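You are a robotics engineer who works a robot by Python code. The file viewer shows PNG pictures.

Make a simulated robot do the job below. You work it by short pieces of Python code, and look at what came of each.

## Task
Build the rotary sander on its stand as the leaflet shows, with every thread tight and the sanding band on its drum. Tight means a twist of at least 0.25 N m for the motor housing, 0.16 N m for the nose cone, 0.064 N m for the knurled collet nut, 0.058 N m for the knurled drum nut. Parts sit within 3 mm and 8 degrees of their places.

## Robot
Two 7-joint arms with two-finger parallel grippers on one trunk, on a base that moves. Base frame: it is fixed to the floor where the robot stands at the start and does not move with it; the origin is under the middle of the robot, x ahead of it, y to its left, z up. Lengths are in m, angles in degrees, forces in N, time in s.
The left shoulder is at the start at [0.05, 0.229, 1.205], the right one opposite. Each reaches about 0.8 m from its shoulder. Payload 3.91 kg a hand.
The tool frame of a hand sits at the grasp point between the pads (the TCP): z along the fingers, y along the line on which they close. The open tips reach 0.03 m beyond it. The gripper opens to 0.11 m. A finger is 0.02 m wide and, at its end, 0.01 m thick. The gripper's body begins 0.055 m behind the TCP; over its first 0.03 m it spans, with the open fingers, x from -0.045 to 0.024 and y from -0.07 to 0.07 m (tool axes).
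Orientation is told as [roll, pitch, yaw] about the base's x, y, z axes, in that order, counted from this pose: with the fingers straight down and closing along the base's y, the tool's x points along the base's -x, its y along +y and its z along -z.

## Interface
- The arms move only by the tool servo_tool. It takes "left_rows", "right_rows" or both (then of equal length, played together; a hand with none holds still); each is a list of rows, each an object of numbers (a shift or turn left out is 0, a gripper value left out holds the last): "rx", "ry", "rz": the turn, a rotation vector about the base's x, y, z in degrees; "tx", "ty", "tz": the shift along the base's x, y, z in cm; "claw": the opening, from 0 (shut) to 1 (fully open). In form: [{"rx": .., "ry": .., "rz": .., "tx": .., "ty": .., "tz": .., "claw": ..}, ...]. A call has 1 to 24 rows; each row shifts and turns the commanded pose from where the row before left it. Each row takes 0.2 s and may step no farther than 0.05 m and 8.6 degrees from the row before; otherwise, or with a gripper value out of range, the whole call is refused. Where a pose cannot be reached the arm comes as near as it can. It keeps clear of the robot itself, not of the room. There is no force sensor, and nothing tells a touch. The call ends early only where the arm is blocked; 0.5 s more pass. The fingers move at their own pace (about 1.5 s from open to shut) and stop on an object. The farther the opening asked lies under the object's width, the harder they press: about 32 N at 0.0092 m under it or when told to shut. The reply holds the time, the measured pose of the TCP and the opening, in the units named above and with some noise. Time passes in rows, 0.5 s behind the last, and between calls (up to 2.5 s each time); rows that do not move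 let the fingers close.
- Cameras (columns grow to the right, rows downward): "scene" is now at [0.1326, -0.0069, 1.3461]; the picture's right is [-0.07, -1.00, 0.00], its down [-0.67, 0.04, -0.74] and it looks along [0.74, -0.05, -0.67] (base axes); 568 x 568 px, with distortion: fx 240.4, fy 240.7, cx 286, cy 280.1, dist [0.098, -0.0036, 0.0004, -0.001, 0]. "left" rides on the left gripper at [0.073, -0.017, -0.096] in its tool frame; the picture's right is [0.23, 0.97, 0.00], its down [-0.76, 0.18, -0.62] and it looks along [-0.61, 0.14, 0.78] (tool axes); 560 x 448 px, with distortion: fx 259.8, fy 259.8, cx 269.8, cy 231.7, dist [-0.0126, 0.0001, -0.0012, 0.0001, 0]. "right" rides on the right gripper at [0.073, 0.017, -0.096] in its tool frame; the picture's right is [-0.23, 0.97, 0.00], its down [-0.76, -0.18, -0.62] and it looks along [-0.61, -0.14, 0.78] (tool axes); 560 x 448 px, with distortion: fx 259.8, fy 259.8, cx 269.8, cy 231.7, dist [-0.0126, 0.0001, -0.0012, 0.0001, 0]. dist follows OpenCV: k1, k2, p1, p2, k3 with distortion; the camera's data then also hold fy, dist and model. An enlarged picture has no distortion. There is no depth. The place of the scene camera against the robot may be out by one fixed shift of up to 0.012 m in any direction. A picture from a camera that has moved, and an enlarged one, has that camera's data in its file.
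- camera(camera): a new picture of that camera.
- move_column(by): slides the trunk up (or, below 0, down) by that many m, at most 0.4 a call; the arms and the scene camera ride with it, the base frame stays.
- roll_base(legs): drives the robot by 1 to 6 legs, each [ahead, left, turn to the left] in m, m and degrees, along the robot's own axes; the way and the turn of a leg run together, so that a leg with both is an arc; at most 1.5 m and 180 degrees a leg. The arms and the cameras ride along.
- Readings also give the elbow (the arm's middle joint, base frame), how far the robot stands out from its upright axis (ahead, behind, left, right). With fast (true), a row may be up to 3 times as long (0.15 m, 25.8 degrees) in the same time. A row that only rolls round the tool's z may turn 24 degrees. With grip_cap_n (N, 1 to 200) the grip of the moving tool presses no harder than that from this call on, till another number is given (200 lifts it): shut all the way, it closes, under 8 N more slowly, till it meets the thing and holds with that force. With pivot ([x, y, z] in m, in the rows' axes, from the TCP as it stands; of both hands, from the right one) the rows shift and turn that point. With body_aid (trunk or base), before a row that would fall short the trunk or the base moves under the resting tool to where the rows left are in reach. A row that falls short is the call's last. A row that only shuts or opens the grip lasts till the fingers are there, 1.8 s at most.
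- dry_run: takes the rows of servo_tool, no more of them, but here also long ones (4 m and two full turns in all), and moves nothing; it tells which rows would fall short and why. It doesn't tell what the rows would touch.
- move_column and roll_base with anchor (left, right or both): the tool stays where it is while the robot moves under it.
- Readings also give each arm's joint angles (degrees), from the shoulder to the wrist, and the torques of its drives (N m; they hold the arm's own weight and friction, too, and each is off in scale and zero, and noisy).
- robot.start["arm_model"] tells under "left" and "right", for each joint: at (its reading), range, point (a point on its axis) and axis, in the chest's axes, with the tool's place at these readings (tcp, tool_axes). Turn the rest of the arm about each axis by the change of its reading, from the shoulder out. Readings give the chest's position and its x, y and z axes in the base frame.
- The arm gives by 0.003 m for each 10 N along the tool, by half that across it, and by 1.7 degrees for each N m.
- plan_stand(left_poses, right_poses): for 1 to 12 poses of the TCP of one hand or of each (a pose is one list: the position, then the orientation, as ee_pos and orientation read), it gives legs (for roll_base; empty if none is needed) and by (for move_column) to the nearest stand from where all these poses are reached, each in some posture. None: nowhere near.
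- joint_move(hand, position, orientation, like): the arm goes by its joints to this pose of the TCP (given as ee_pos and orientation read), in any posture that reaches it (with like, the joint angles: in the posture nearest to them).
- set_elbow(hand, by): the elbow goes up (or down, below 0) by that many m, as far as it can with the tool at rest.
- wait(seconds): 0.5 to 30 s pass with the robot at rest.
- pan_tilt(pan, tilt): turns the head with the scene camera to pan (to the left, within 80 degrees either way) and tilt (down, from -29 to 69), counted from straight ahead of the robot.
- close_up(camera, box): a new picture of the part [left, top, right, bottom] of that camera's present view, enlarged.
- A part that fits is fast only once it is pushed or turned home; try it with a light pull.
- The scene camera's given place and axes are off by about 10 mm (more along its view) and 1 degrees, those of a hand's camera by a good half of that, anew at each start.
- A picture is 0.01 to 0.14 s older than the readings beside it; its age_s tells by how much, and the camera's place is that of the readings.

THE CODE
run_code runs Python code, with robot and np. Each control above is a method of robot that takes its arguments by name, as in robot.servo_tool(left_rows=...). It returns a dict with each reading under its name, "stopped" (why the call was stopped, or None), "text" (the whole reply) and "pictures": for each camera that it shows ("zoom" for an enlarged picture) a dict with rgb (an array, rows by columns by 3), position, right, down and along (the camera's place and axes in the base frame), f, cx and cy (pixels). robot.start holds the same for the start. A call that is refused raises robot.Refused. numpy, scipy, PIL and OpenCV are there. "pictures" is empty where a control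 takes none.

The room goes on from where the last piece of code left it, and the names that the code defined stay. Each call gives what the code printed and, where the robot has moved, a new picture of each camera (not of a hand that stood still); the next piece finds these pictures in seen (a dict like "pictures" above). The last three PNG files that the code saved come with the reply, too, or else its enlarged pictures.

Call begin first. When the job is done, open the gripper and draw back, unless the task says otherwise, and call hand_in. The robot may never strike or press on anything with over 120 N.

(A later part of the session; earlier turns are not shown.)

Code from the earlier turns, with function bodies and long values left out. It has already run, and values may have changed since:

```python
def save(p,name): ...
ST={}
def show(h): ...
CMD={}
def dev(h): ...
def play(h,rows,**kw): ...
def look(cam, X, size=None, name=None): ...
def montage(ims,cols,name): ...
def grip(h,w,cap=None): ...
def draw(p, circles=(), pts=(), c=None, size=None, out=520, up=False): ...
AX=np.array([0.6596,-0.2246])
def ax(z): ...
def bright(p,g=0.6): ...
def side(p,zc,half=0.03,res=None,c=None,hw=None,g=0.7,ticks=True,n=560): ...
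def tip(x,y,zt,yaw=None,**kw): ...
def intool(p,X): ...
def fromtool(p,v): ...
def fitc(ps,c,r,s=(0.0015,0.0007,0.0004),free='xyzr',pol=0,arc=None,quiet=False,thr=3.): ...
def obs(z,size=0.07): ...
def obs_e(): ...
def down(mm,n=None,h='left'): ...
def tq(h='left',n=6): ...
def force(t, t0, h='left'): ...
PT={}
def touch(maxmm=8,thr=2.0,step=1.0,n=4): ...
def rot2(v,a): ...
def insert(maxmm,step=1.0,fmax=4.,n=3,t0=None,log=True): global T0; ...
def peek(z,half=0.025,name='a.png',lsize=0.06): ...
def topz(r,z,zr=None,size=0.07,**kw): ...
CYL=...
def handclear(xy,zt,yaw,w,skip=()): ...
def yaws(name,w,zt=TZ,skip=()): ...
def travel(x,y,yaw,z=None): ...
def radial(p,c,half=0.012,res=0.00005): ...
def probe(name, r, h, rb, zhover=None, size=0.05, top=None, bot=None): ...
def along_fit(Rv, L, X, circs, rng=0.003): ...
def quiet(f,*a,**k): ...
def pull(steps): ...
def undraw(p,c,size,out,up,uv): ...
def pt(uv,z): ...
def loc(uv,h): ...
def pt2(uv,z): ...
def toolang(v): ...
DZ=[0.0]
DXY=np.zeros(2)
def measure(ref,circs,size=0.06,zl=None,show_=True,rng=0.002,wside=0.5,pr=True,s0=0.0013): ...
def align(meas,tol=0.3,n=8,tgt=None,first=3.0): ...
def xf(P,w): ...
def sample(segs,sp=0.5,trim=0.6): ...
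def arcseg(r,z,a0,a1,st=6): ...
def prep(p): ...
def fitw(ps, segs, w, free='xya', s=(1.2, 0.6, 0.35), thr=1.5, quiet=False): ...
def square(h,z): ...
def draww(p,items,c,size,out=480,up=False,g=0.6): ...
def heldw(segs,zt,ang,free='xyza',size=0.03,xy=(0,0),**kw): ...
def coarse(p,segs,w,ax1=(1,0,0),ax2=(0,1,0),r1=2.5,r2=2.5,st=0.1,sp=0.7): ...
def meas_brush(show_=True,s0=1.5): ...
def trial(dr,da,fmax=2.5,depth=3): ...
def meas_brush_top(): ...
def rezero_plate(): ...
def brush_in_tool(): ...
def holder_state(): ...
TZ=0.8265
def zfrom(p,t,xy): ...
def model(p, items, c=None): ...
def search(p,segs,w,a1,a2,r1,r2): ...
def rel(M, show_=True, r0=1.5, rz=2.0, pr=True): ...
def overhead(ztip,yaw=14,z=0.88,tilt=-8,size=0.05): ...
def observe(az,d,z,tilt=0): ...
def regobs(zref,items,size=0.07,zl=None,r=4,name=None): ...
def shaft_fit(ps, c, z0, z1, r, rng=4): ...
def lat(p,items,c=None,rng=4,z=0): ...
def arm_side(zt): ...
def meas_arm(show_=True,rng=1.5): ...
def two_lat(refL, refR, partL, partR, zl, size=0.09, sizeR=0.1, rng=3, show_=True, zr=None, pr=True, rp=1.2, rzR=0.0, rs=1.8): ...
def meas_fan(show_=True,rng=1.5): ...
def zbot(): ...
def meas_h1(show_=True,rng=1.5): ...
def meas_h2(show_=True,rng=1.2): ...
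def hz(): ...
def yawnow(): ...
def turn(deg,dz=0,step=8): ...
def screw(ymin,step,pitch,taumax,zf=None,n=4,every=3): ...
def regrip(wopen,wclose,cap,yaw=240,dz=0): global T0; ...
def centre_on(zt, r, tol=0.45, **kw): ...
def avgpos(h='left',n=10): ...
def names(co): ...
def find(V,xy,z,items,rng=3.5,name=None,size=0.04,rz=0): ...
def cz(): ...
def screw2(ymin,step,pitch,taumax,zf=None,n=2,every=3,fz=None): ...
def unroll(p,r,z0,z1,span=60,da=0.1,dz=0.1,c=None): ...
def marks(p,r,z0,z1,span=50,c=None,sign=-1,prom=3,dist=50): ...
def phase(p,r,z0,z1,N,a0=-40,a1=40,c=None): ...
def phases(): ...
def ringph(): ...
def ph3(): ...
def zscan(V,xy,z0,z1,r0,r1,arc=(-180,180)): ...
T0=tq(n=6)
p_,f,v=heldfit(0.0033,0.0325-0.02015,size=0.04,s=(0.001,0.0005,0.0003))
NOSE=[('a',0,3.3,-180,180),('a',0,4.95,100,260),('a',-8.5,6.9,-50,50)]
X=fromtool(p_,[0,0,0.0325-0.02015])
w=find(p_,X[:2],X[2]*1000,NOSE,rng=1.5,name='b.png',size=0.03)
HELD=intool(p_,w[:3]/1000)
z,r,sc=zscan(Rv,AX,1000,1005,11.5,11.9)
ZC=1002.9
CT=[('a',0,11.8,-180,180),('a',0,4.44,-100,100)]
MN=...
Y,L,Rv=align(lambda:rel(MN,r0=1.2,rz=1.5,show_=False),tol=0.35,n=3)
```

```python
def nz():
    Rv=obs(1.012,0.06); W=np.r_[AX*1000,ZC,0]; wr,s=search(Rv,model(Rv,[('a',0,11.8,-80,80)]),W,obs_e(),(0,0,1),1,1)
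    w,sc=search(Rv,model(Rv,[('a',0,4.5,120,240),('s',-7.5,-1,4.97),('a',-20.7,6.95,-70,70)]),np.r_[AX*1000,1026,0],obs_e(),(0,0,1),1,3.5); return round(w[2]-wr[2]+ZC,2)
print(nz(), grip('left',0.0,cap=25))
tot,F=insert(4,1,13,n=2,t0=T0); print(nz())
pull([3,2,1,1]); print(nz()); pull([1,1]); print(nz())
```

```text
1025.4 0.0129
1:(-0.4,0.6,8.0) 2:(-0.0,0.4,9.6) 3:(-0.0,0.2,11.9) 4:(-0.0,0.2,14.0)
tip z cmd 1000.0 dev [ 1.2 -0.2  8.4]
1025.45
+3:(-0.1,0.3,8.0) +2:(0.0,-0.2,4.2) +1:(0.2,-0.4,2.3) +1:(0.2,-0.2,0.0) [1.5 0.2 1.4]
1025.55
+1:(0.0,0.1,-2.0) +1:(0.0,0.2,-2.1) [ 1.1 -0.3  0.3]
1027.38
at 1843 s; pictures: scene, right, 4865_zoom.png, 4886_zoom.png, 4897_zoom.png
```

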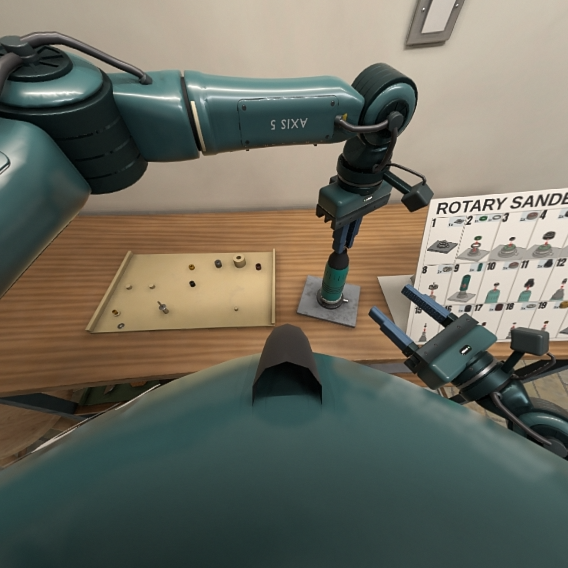

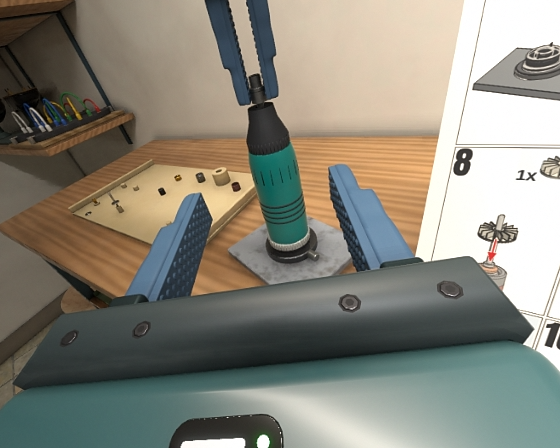

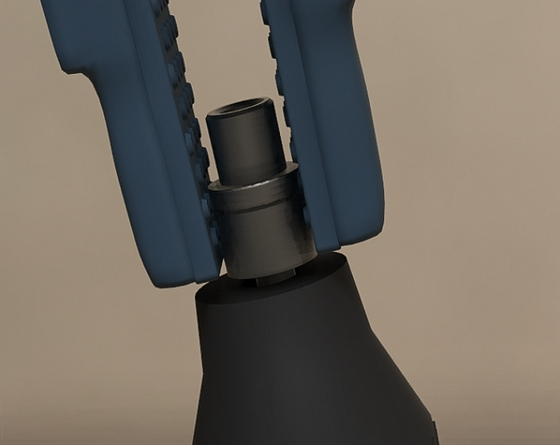

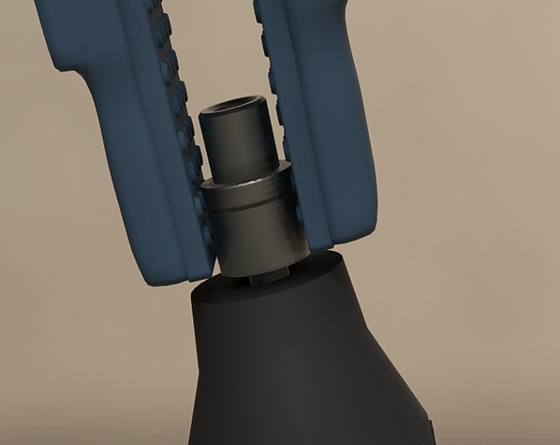

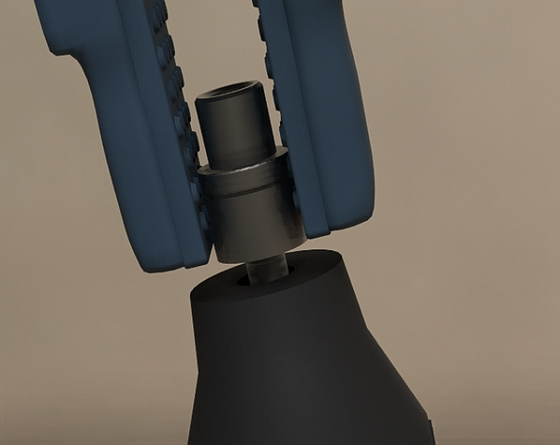

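```python
print(force(tq(n=8),T0).round(2),nz())
for i in range(6):
    down(1,1); print(force(tq(n=6),T0).round(2),nz())
Rv=obs(1.012,0.06); save(side(Rv,1.012,0.02),'a.png')
```

```text
[ 0.09  0.02 -2.13] 1027.35
[ 0.07  0.   -1.92] 1026.68
[ 0.09  0.02 -1.77] 1025.88
[0.18 0.02 1.4 ] 1025.45
[0.08 0.12 2.71] 1025.4
[0.2  0.09 4.4 ] 1025.35
[0.03 0.25 6.17] 1025.4
at 1859 s; pictures: scene, right, a.png
```

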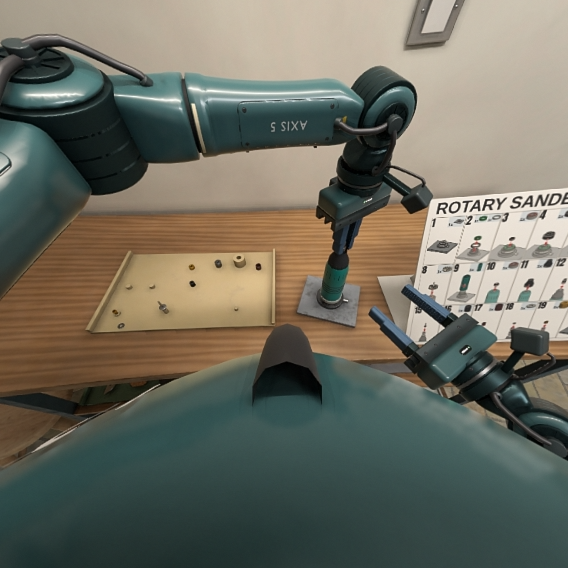

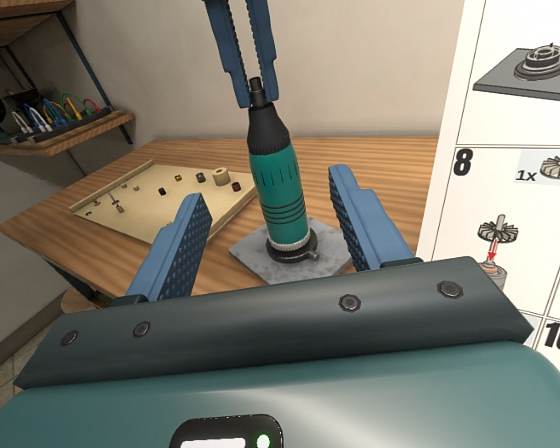

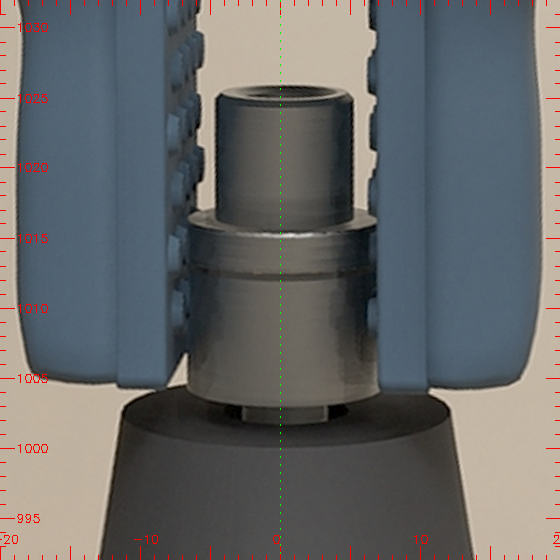

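```python
down(-2,1)
tb=tq(n=10)[6]; print(tb, T0[6])
for sgn in (-1,1):
    ts=[]
    for i in range(8):
        turn(4*sgn); ts.append((ST['left_joint torques'][6]+tq(n=1)[6])/2-T0[6])
        if abs(np.mean(ts[-2:]))>0.2: break
    print(sgn,np.round(ts,2),np.mean(ts).round(3))
print(nz(),force(tq(),T0).round(1))
```

```text
0.125 0.12625
-1 [-0.01 -0.04  0.01 -0.06 -0.05 -0.04 -0.08 -0.03] -0.037
1 [0.07 0.05 0.04 0.01 0.02 0.01 0.04 0.02] 0.034
1025.48 [-0.3  0.1  4.9]
at 1878 s; pictures: scene, 5001_zoom.png
```

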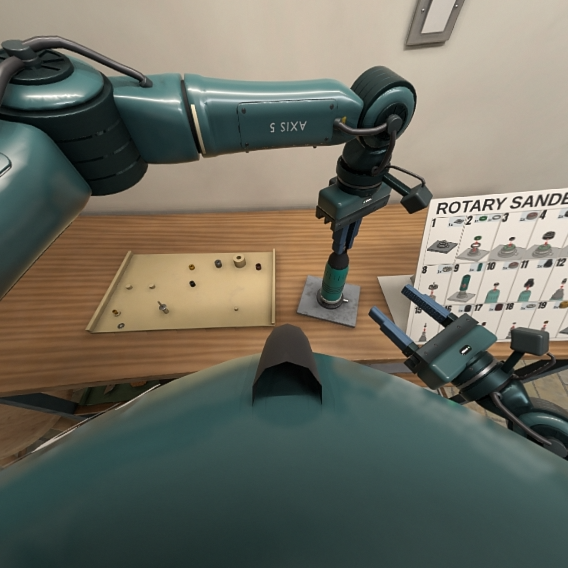

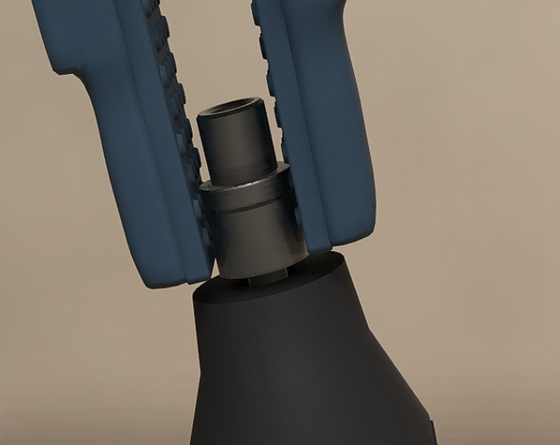

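```python
def drag(n=8,st=4):
    o=[]
    for sgn in (-1,1):
        ts=[]
        for i in range(n):
            turn(st*sgn); ts.append((ST['left_joint torques'][6]+tq(n=1)[6])/2)
        o.append(np.mean(ts[1:]))
    return round((o[1]-o[0])/2,3)
print(grip('left',0.0,cap=40)); down(5,2); print(force(tq(),T0).round(1),drag(),force(tq(),T0).round(1),nz())
down(-6,2); print(force(tq(),T0).round(1),drag(),force(tq(),T0).round(1),nz())
grip('left',0.026); print('open',drag(),force(tq(),T0).round(1),nz())
```

```text
0.0129
[ 0.1  0.2 12.6] 0.045 [-0.1  0.2 10.3] 1025.35
[ 0.   0.2 -2. ] 0.0 [ 0.2  0.2 -2. ] 1026.18
open -0.013 [ 0.2  0.1 -0.2] 1025.45
at 1931 s; pictures: scene, left, 5055_zoom.png, 5101_zoom.png, 5141_zoom.png
```

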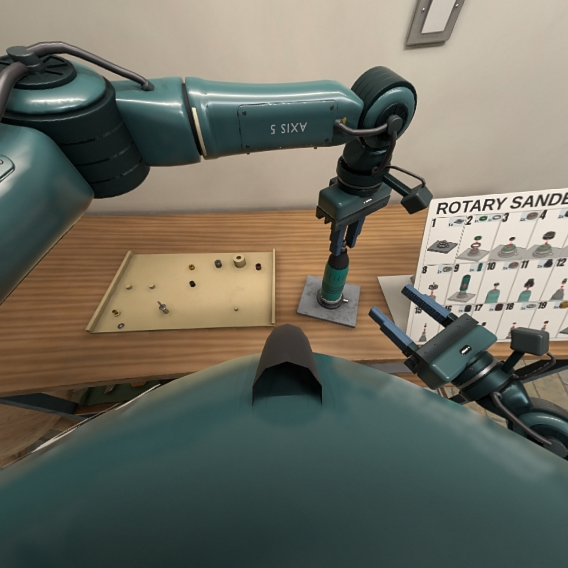

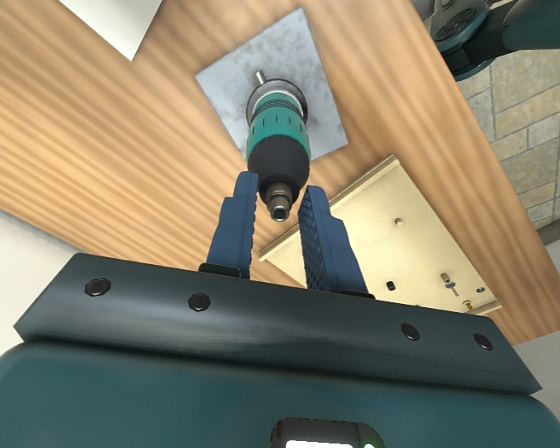

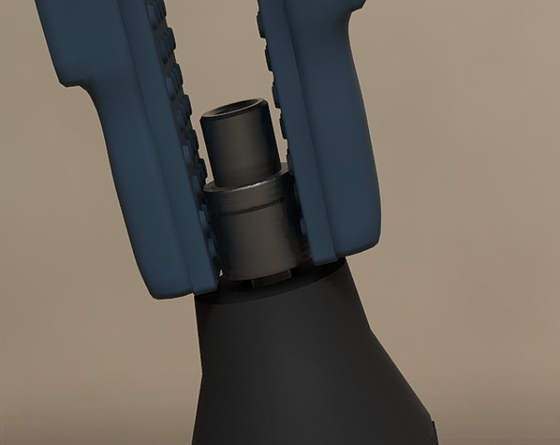

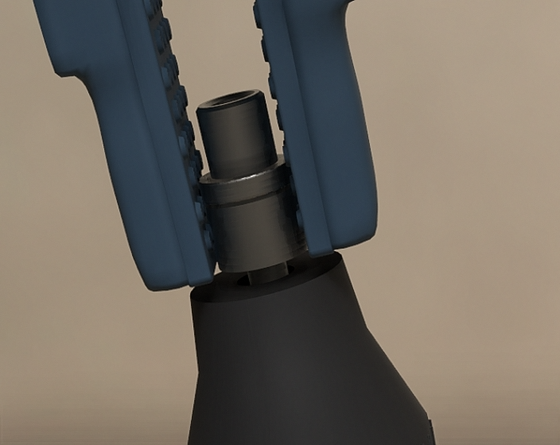

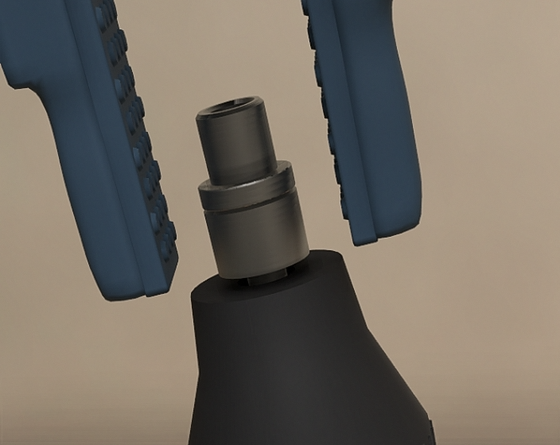

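```python
SAFE=1.06; TOP=1.026
play('left',[dict(tz=2.0)]*3); grip('left',0.026,cap=200); print(dev('left').round(1))
yaws('collet',0.026)
x,y=PT['collet'][:2]; travel(x,y,26); tip(x,y,0.865); show('left'); print(dev('left').round(1))
observe(212,0.15,1.02)
Rv=regobs(ZC,[('a',0,11.8,-100,100),('s',2,12,6.95),('s',15,21.5,4.97),('a',22.5,4.5,120,240)],size=0.06,zl=1012,r=4,name='b.png')
V=look('left',np.r_[x,y,0.835],size=0.05); save(draw(bright(V),c=np.r_[x,y,0.835],size=0.035,up=True,out=640),'a.png')
```

```text
[ 0.   0.4  2.1  0.1 -0.4 -0.6]
collet -30:-1rim -15:-1rim 0:0rim 15:-1rim 30:-1rim 45:2rim 60:5rim 75:8washer 90:5washer 105:6rim 120:2rim 135:0rim 150:-1rim 165:-1rim 180:0rim 195:-1rim 210:-1rim 225:2rim 240:5rim 255:8washer 270:5washer
left [0.7016, 0.279, 0.8951] [-0.2, -0.4, 25.3] w 0.0258 q [80.0, 73.7, -100.3, 101.8, -97.4, 70.9, -117.0] t 1937.2
[ 1.7  0.   0.1 -0.  -0.4 -0.7]
right [0.5331, -0.3053, 1.0205] [33.9, 89.8, -114.3] w 0.0701 q [-54.8, 77.2, 5.2, 140.3, -104.9, -26.2, -29.0] t 1938.4
clear [0.038 0.151 0.102]
observer shift [-0.18  0.24  0.9 ] sc 1.62
at 1938 s; pictures: scene, right, left, b.png, a.png
```

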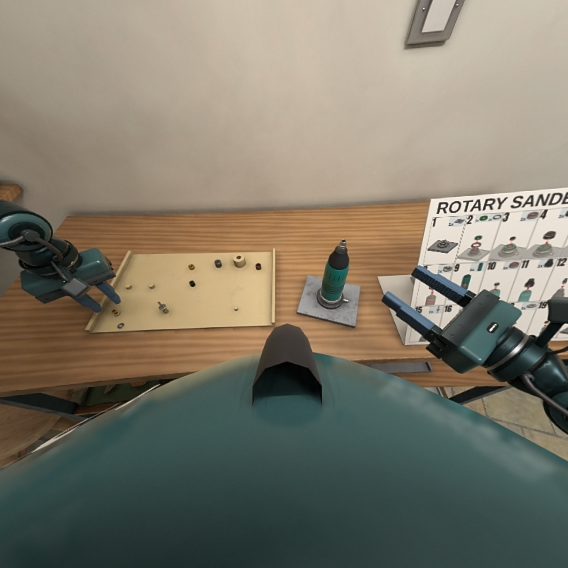

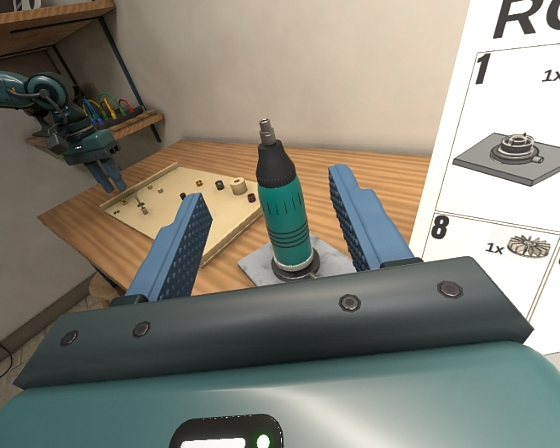

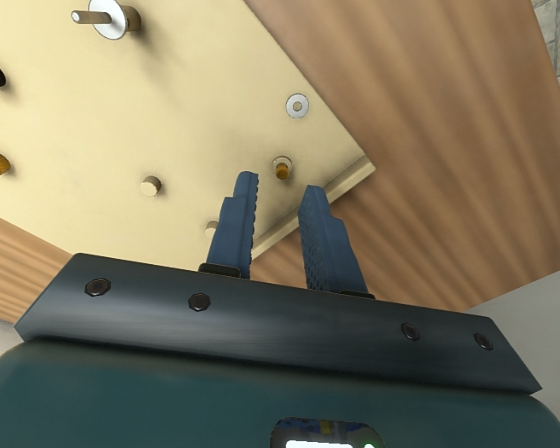

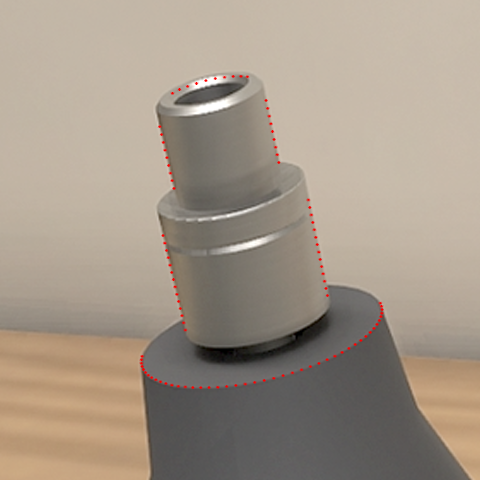

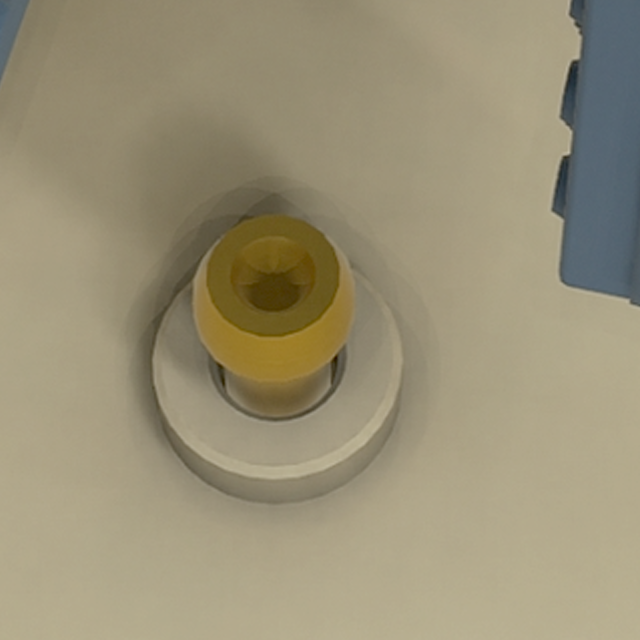

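```python
w=find(V,(x,y),826.5,[('a',0,7,-80,80),('a',4,6.6,-110,110)],rng=4,name='b.png',size=0.035)
x,y=w[:2]/1000; PT['collet'][:2]=x,y; grip('left',0.022); yaws('collet',0.022)
travel(x,y,75,z=0.865)
V=look('left',np.r_[x,y,0.835],size=0.05); w=find(V,(x,y),826.5,[('a',0,7,-80,80),('a',4,6.6,-110,110)],rng=3,name='c.png',size=0.035)
```

```text
found [697.89 280.79 826.5 ] sc 0.81
collet -30:-1rim -15:0rim 0:0rim 15:-1rim 30:-1rim 45:1rim 60:5rim 75:9rim 90:6washer 105:6rim 120:2rim 135:0rim 150:-1rim 165:0rim 180:0rim 195:-1rim 210:-1rim 225:1rim 240:5rim 255:9rim 270:6washer
found [698.91 280.64 826.5 ] sc 0.96
at 1941 s; pictures: scene, right, left, b.png, c.png
```

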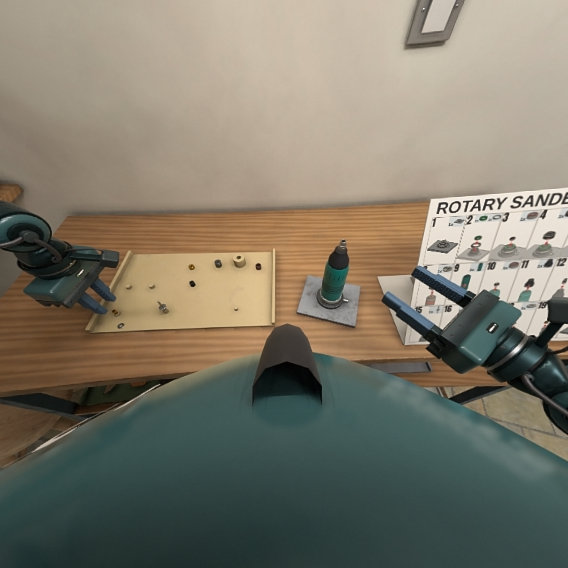

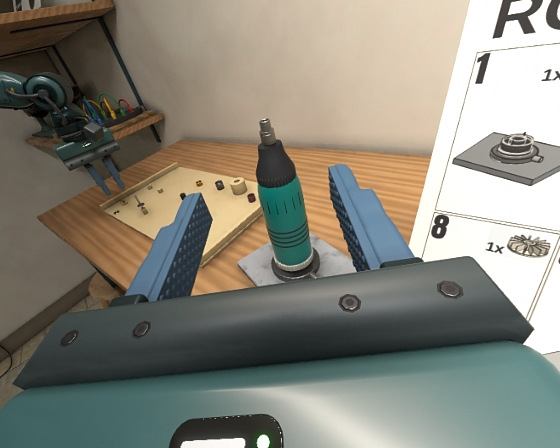

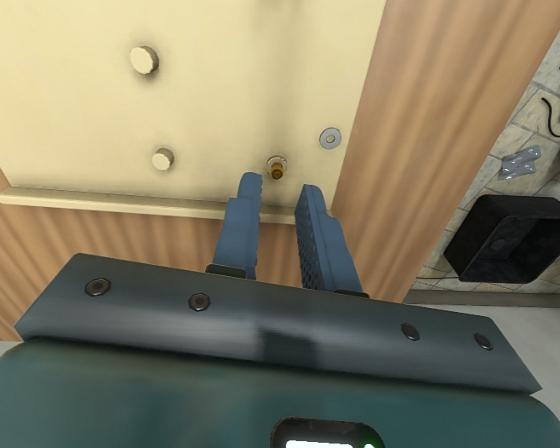

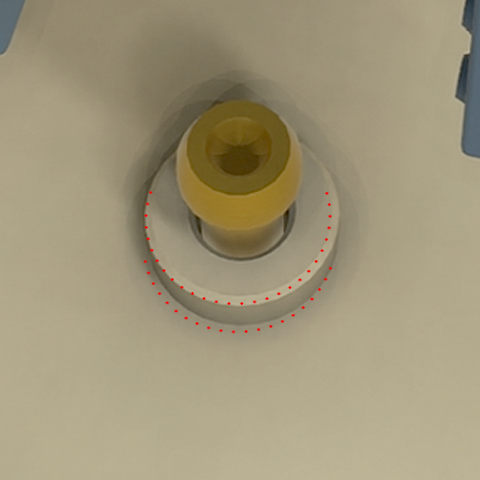

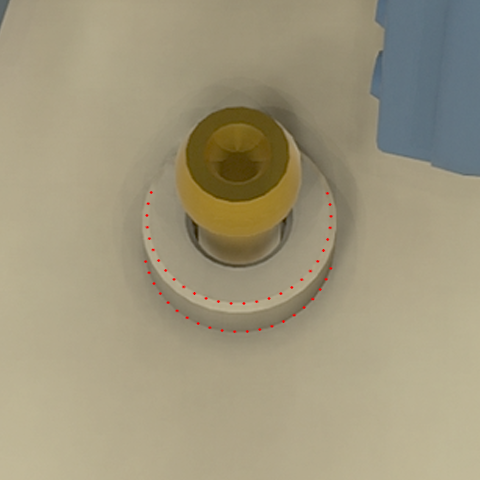

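```python
x,y=w[:2]/1000; PT['collet'][:2]=x,y
tip(x,y,0.845); T0=tq(n=6); tot,F=insert(14,3.5,2,n=2,t0=T0); F=touch(thr=1.5); zc=CMD['left'][0][2]-0.03+F[2]*0.00042
V=look('left',np.r_[x,y,TZ+0.007],size=0.045); zt=fromtool(V,[0,0,0.03])[2]; print(zc,zt); z0=zt*1000
w=find(V,(x,y),z0,[('a',0,7.1,-80,80),('a',3.6,6.6,-110,110)],rng=2.5)
b=fitc(V,w[:3]/1000,0.0071,free='xyr',s=(0.0008,0.0004),arc=(-80,80),thr=2)
for nm,aa in dict(top=(z0+11,z0+17,3.1,3.8),cham=(z0+11,z0+17,1.9,2.6),head=(z0+8,z0+13,4.0,4.6,(-100,100)),sock=(z0+2,z0+5,3.3,4.0,(-90,90))).items():
    z,r,sc=zscan(V,b[:2],*aa); print(nm,round(z-z0,2),r,sc)
montage([draw(bright(V),[b],c=np.r_[b[:2],zt+0.007],size=0.028,up=True,out=560),side(V,zt+0.007,0.016,c=b[:2])],2,'a.png')
```

```text
4:(-0.1,0.1,0.3) 7:(-0.1,0.4,0.5) 10:(0.1,0.2,-0.4) 14:(0.2,0.1,-0.6)
tip z cmd 831.0 dev [-0.3 -0.   1.3]
touch after 5.0 F [-0.1  0.4  2.2] tip z cmd 826.0
0.8269248178805372 0.8260002875059201
found [698.94 282.29 826.  ] sc 0.84
circle [698.92 282.36 826.     7.14] n 40 inl 40 mad 0.009
top 11.0 3.35 0.75
cham 13.1 1.95 1.0
head 11.15 4.0 1.5
sock 3.5 3.6 1.09
at 1958 s; pictures: scene, left, a.png
```

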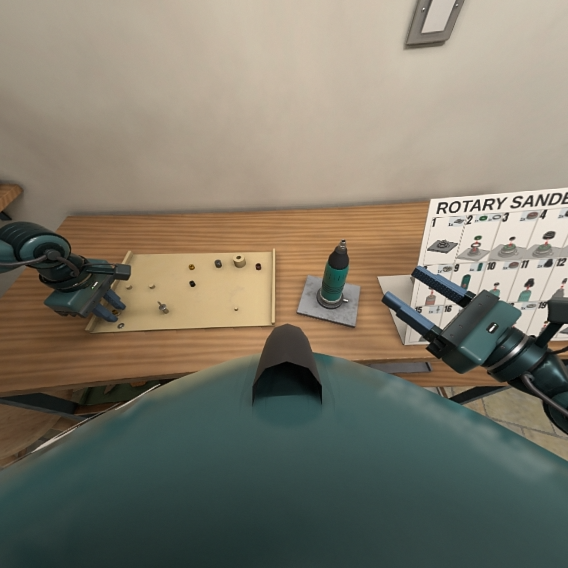

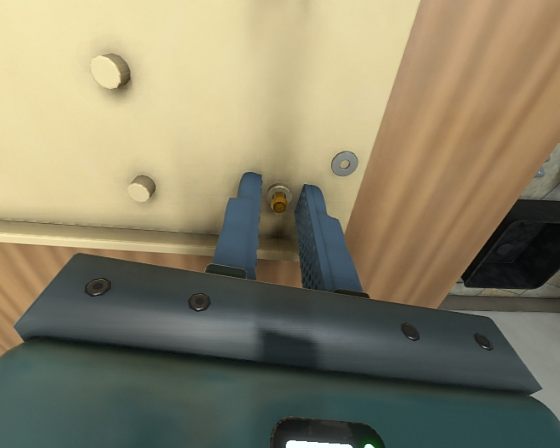

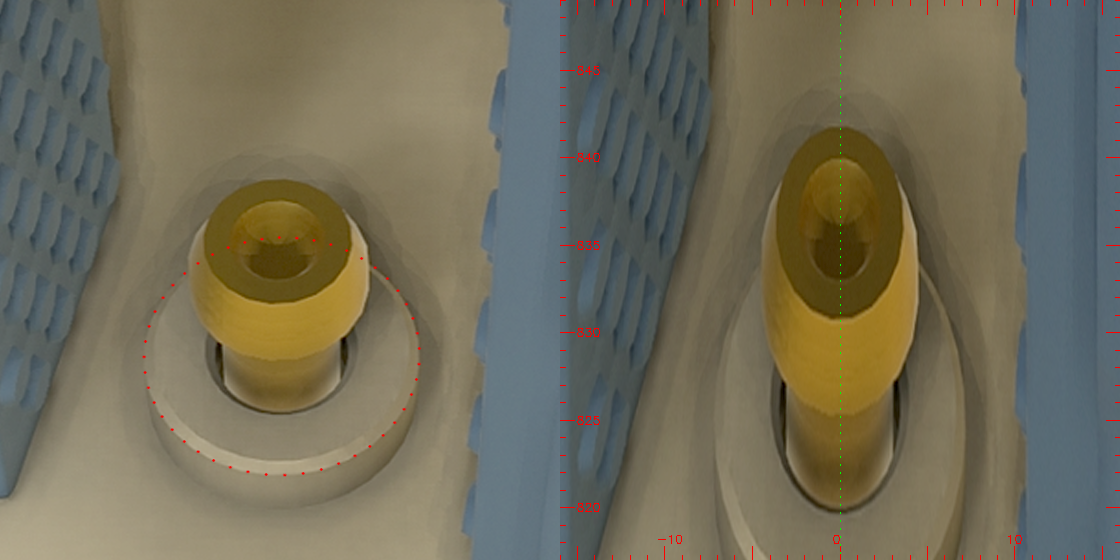

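```python
d_=V['position'][:2]-b[:2]; d_/=np.linalg.norm(d_)
b=fitc(V,np.r_[b[:2]+d_*0.0019,zt],0.0071,free='xyr',s=(0.0006,0.0004),arc=(-70,70),thr=1)
for nm,aa in dict(top=(z0+12,z0+17,3.1,3.8),cham=(z0+12,z0+17,1.9,2.6),head=(z0+8,z0+13,3.8,4.6,(-70,70)),sock=(z0+2,z0+5,3.3,4.0,(-90,90))).items():
    z,r,sc=zscan(V,b[:2],*aa); print(nm,round(z-z0,2),r,sc)
montage([draw(bright(V),[b],c=np.r_[b[:2],zt+0.007],size=0.028,up=True,out=560),side(V,zt+0.007,0.016,c=b[:2])],2,'a.png')
```

```text
circle [698.91 280.17 826.     6.9 ] n 35 inl 29 mad 0.016
top 13.8 3.55 2.04
cham 13.9 2.25 1.21
head 10.05 4.35 1.48
sock 4.0 3.85 1.78
at 1958 s; pictures: a.png
```

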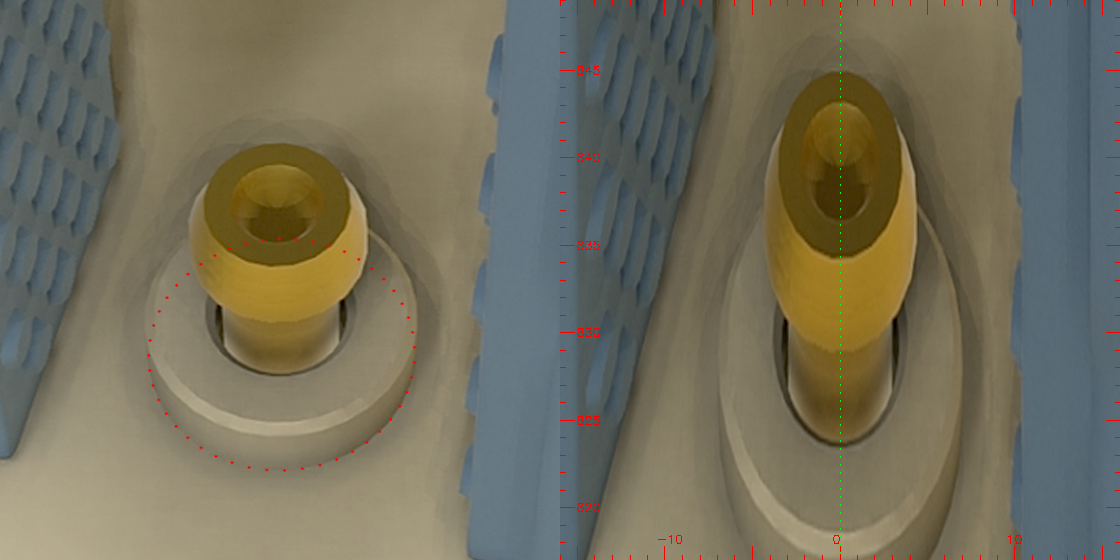

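```python
x,y=b[:2]; tip(x,y,zc+0.007)
V=look('left',np.r_[x,y,TZ+0.01],size=0.04); X=fromtool(V,[0,0,0.037-0.0138]); COL=[('a',0,3.55,-180,180),('a',0,2.25,-180,180)]
w=find(V,X[:2],X[2]*1000,COL,rng=2); print(intool(V,w[:3]/1000)*1000)
d=w[:2]/1000-X[:2]
if np.linalg.norm(d)>0.0004: play('left',[dict(tx=float(d[0]*100),ty=float(d[1]*100),tz=0.15),dict(tz=-0.15)])
T0=tq(n=6); print(grip('left',0.0,cap=8)); print(force(tq(),T0).round(1))
pull([2,3,5,15])
X=CMD['left'][0]+CMD['left'][1]@np.array([0,0,0.0232]); p_=look('left',X,size=0.035); X=fromtool(p_,[0,0,0.0232])
w=find(p_,X[:2],X[2]*1000,COL,rng=1.5,name='a.png',size=0.025); HELD=intool(p_,w[:3]/1000); print(HELD*1000,ST['left_gripper_width'])
```

```text
found [699.39 280.48 840.73] sc 1.46
[-0.3293 -0.3504 23.202 ]
0.0081
[-0.1  0.1  0.2]
+2:(-0.0,0.2,0.6) +3:(-0.0,-0.0,0.7) +5:(-0.2,0.1,0.8) +15:(-0.2,0.3,0.2) [ 0.6 -1.2  0.8]
found [699.39 280.27 865.73] sc 1.11
[ 0.2104 -0.0836 23.199 ] 0.0081
at 1972 s; pictures: scene, left, a.png
```

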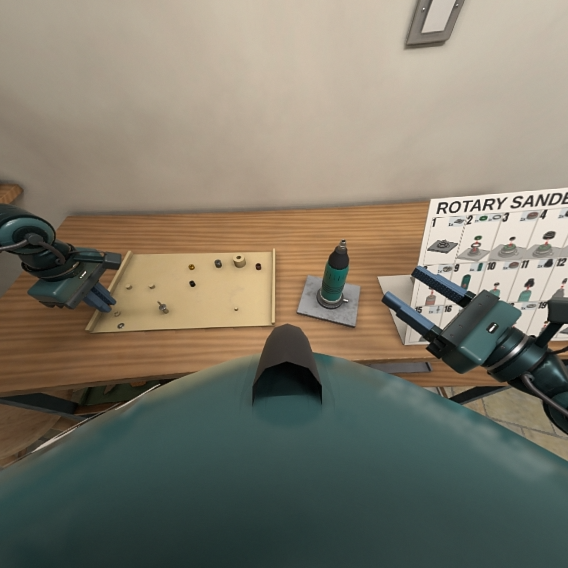

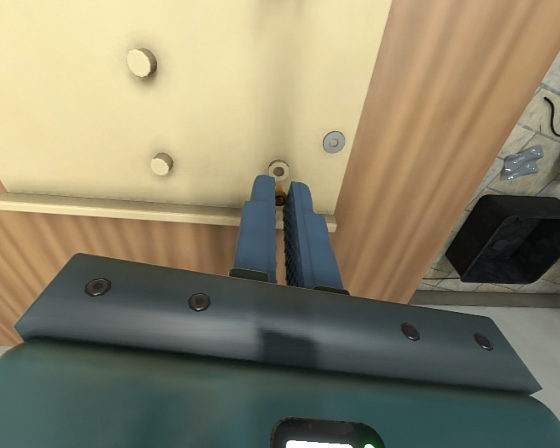

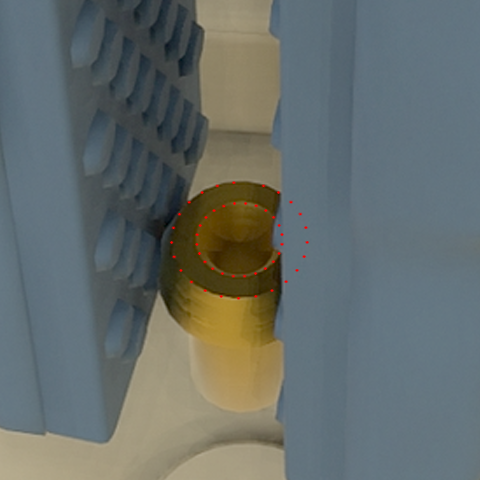

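```python
CYL['collet']=[(0.007,0.831)]
travel(AX[0],AX[1],122); tip(AX[0],AX[1],1.042); show('left'); print(dev('left').round(1))
NR=[('a',0,11.8,-100,100),('s',2,12,6.95),('s',15,21.5,4.97),('a',22.5,4.5,120,240)]
Rv=regobs(ZC,NR,size=0.06,zl=1012,r=2)
Rv=obs(1.034,0.05); s1=side(Rv,1.034,0.016,n=480)
turn(-90,step=12); Rv=obs(1.034,0.05); s2=side(Rv,1.034,0.016,n=480)
L=look('left',ax(1.035),size=0.04)
montage([s1,s2,draw(bright(L),c=ax(1.035),size=0.032,out=480,up=True)],3,'a.png')
```

```text
left [0.658, -0.2255, 1.0729] [-0.1, -0.3, 121.6] w 0.0081 q [100.0, -5.1, -92.2, 72.1, -79.7, 90.4, 26.6] t 1978.1
[-1.6 -0.9  0.9  0.3  0.1 -0.4]
observer shift [0.  0.  0.3] sc 1.48
at 1980 s; pictures: scene, left, a.png
```

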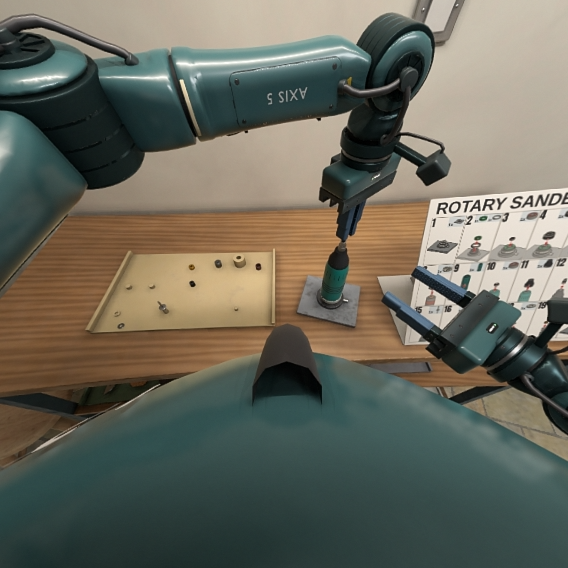

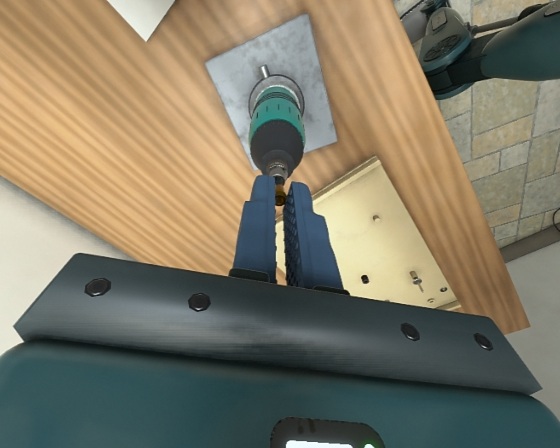

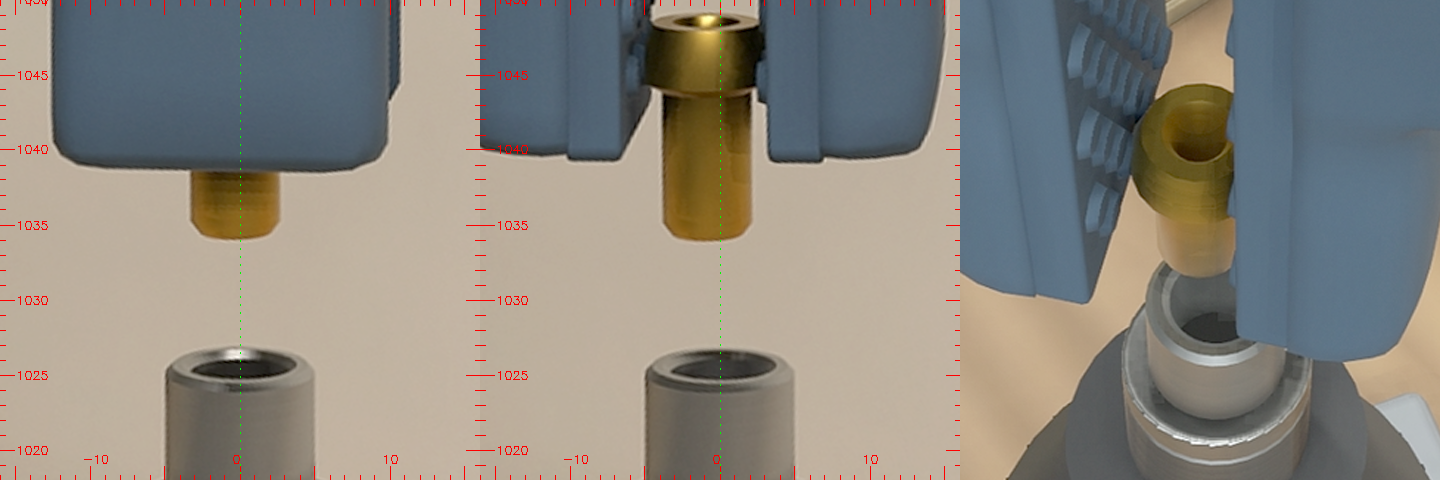

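```python
ZN=1025.4
MK=dict(zref=ZN,refL=[('a',-0.55,4.97,-70,70),('a',-9.3,6.9,-70,50),('a',-22.5,11.72,-60,60)],refR=[('s',-20,-11,6.95),('s',-7.5,-1,4.97),('a',0,4.5,120,240),('a',-22.5,11.8,-90,90)],
        partL=COL,partR=[('s',-13,-5.5,2.95),('a',-14,2.4,-60,60),('a',0,3.55,-180,180)],size=0.055,sizeR=0.085,dzv=-7,dlook=-5)
DXY[:]=[-0.001,-0.0005]; DZ[0]=-0.0003
down(4,2)
Y,L,Rv=rel(MK,r0=2,rz=1.5)
```

```text
z 1044.90 off [-1.35 -0.02] side-left -0.25 in hand [0.1 0.1] hand err [-1.3  0.   0.1] obs [0. 0. 0.] sc 1.3 1.5 1.1 2.1
at 1981 s; pictures: scene, left, a.png
```

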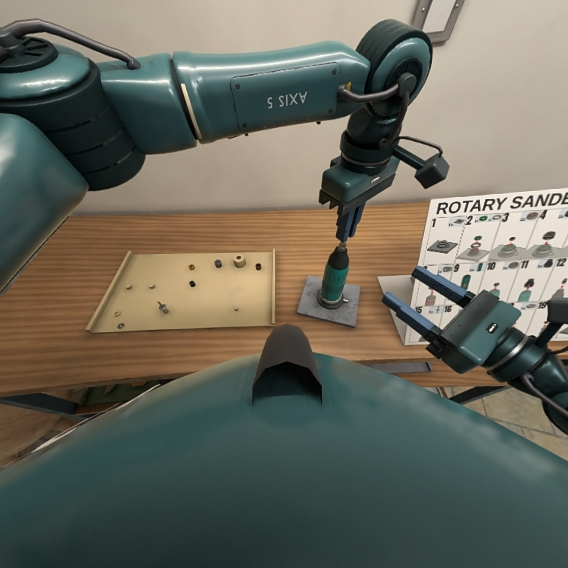

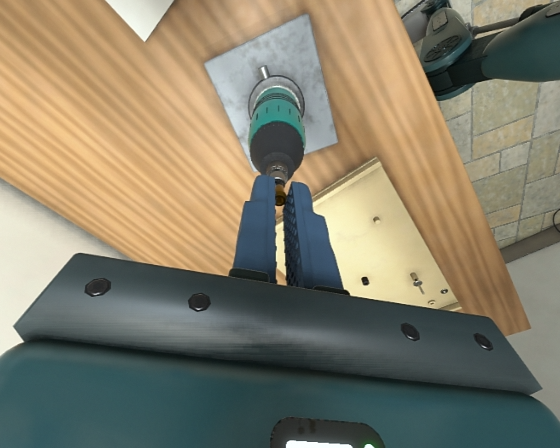

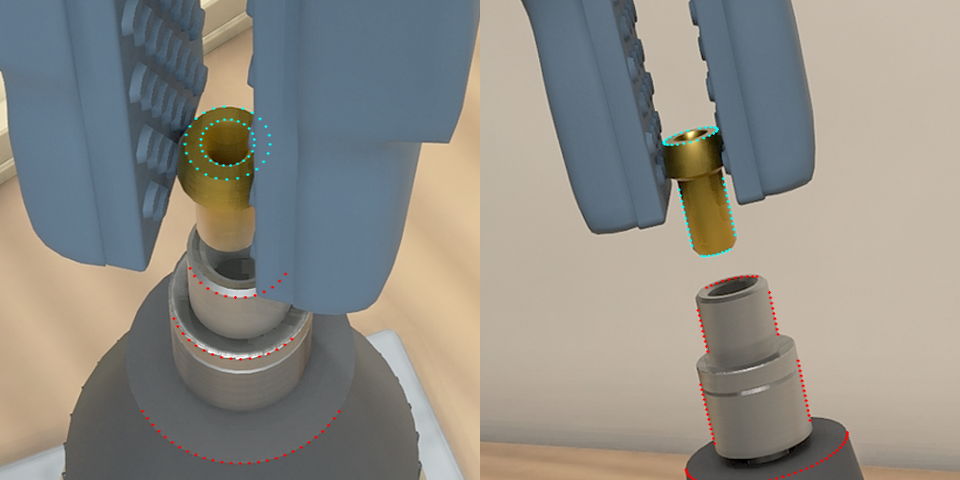

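```python
play('left',[dict(tx=0.135,tz=-0.15),dict(tz=-0.2)])
Y,L,Rv=align(lambda:rel(MK,r0=1.2,rz=1.2,show_=False),tol=0.3,n=4)
if np.linalg.norm(Y[:2]-AX)<0.0005:
    tot,F=insert(10,1,1.8,n=2)
peek(1.028,0.016,lsize=0.035)
```

```text
z 1041.35 off [-0.23 -0.25] side-left -0.20 in hand [0.1 0. ] hand err [-1.6 -0.1  0. ] obs [-0.   0.  -0.1] sc 1.3 1.5 1.0 2.0
z 1042.25 off [-0.31 -0.09] side-left -0.27 in hand [0.1 0. ] hand err [-1.7 -0.2  1. ] obs [ 0.   0.  -0.1] sc 1.3 1.5 1.0 2.1
z 1042.38 off [0.77 0.79] side-left -0.18 in hand [0. 0.] hand err [-0.8  0.7  1.1] obs [ 0.   0.  -0.1] sc 1.4 1.5 1.0 2.1
z 1041.83 off [-0.58 -0.36] side-left -0.20 in hand [0.1 0. ] hand err [-1.5  0.4  0.5] obs [ 0.   0.  -0.1] sc 1.3 1.5 1.1 2.1
at 1983 s; pictures: scene, left, a.png
```

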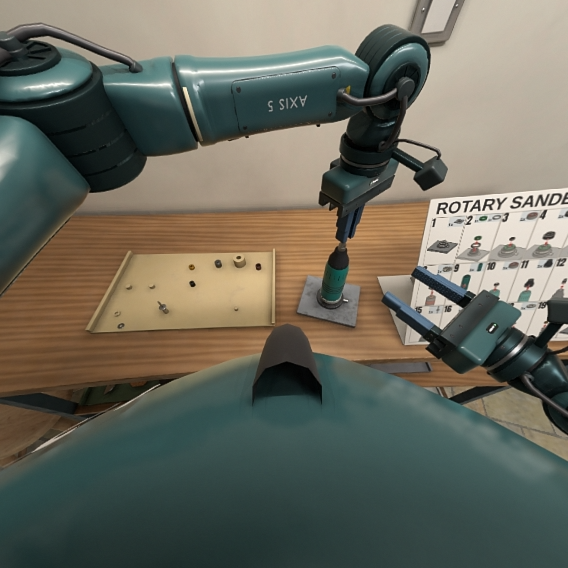

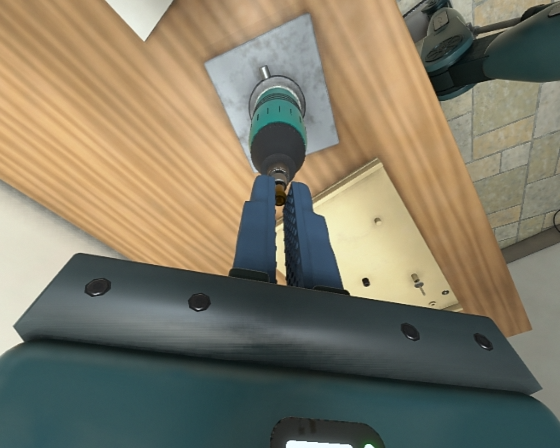

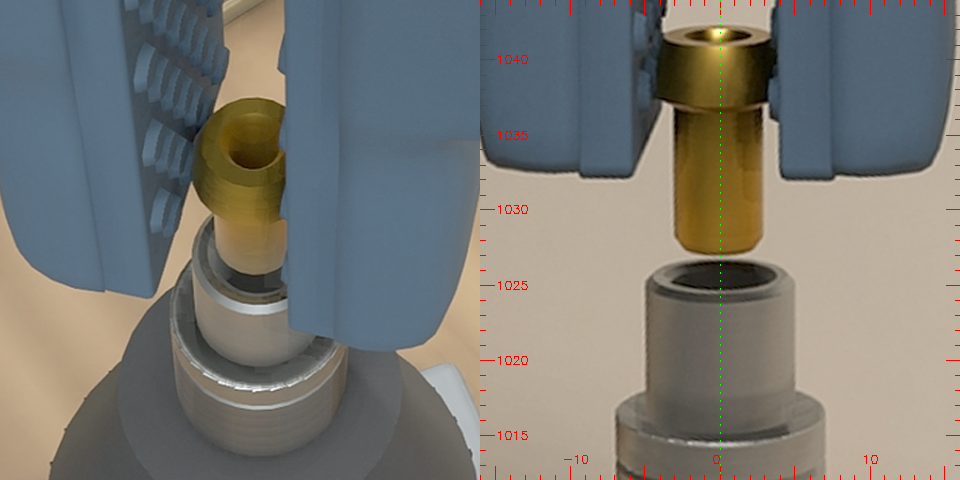

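```python
play('left',[dict(tx=0.022,ty=0.013)])
tot,F=insert(11,1,1.8,n=2)
peek(1.028,0.016,lsize=0.035)
```

```text
1:(-0.1,-0.2,-0.3) 2:(-0.1,0.2,0.3) 3:(-0.1,-0.2,-0.3) 4:(0.0,0.0,-0.1) 5:(-0.2,0.2,0.1) 6:(0.1,0.0,0.1) 7:(0.2,0.0,0.1) 8:(0.2,0.1,-0.2) 9:(-0.1,-0.1,1.8) 10:(0.1,0.2,4.8)
tip z cmd 1024.5 dev [-1.   0.7  2. ]
at 1997 s; pictures: scene, right, left, a.png
```

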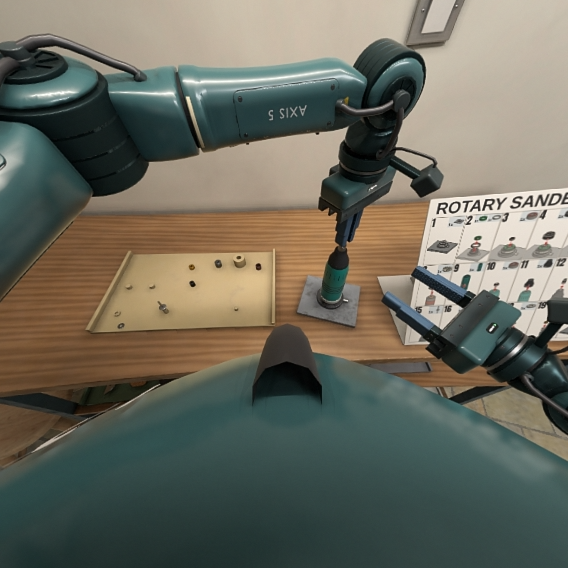

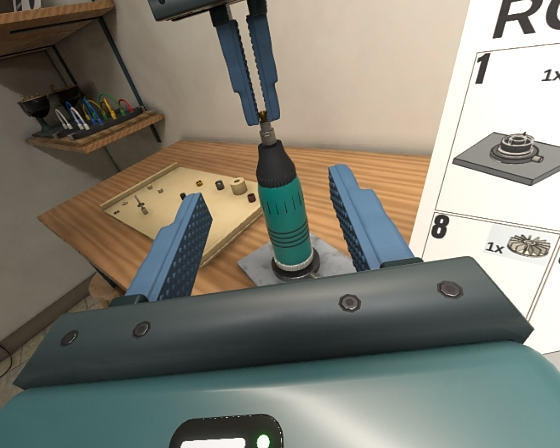

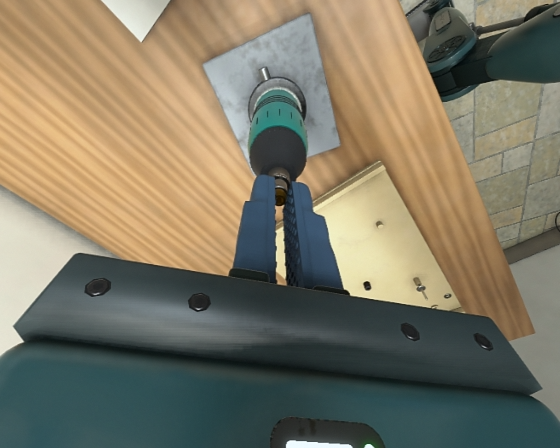

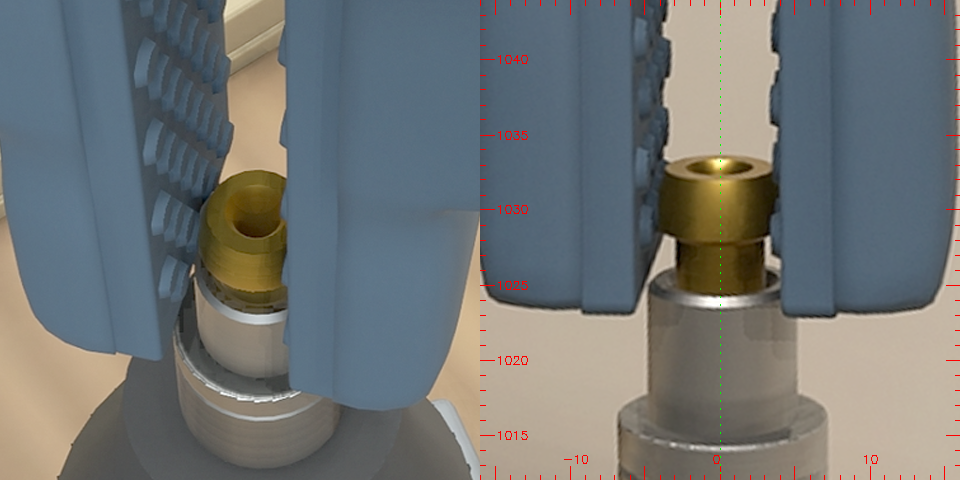

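```python
down(-1.5,1); grip('left',0.016); down(-10,3)
Rv=obs(1.028,0.05); s1=side(Rv,1.028,0.016,n=480)
grip('left',0.0,cap=10); tot,F=insert(11,1,7,n=2)
Rv=obs(1.028,0.05); s2=side(Rv,1.028,0.016,n=480)
down(-12,3); grip('left',0.03,cap=200)
Rv=obs(1.028,0.05); s3=side(Rv,1.028,0.016,n=480)
montage([s1,s2,s3],3,'a.png')
```

```text
1:(-0.0,0.0,0.2) 2:(-0.1,0.1,-0.4) 3:(0.2,-0.0,0.2) 4:(-0.0,-0.1,-0.1) 5:(0.2,-0.1,1.4) 6:(-0.2,0.1,2.3) 7:(-0.0,-0.1,4.1) 8:(-0.1,-0.1,6.3) 9:(0.0,0.0,7.8)
tip z cmd 1027.0 dev [-0.9  0.1  4.6]
at 2013 s; pictures: scene, right, left, a.png
```

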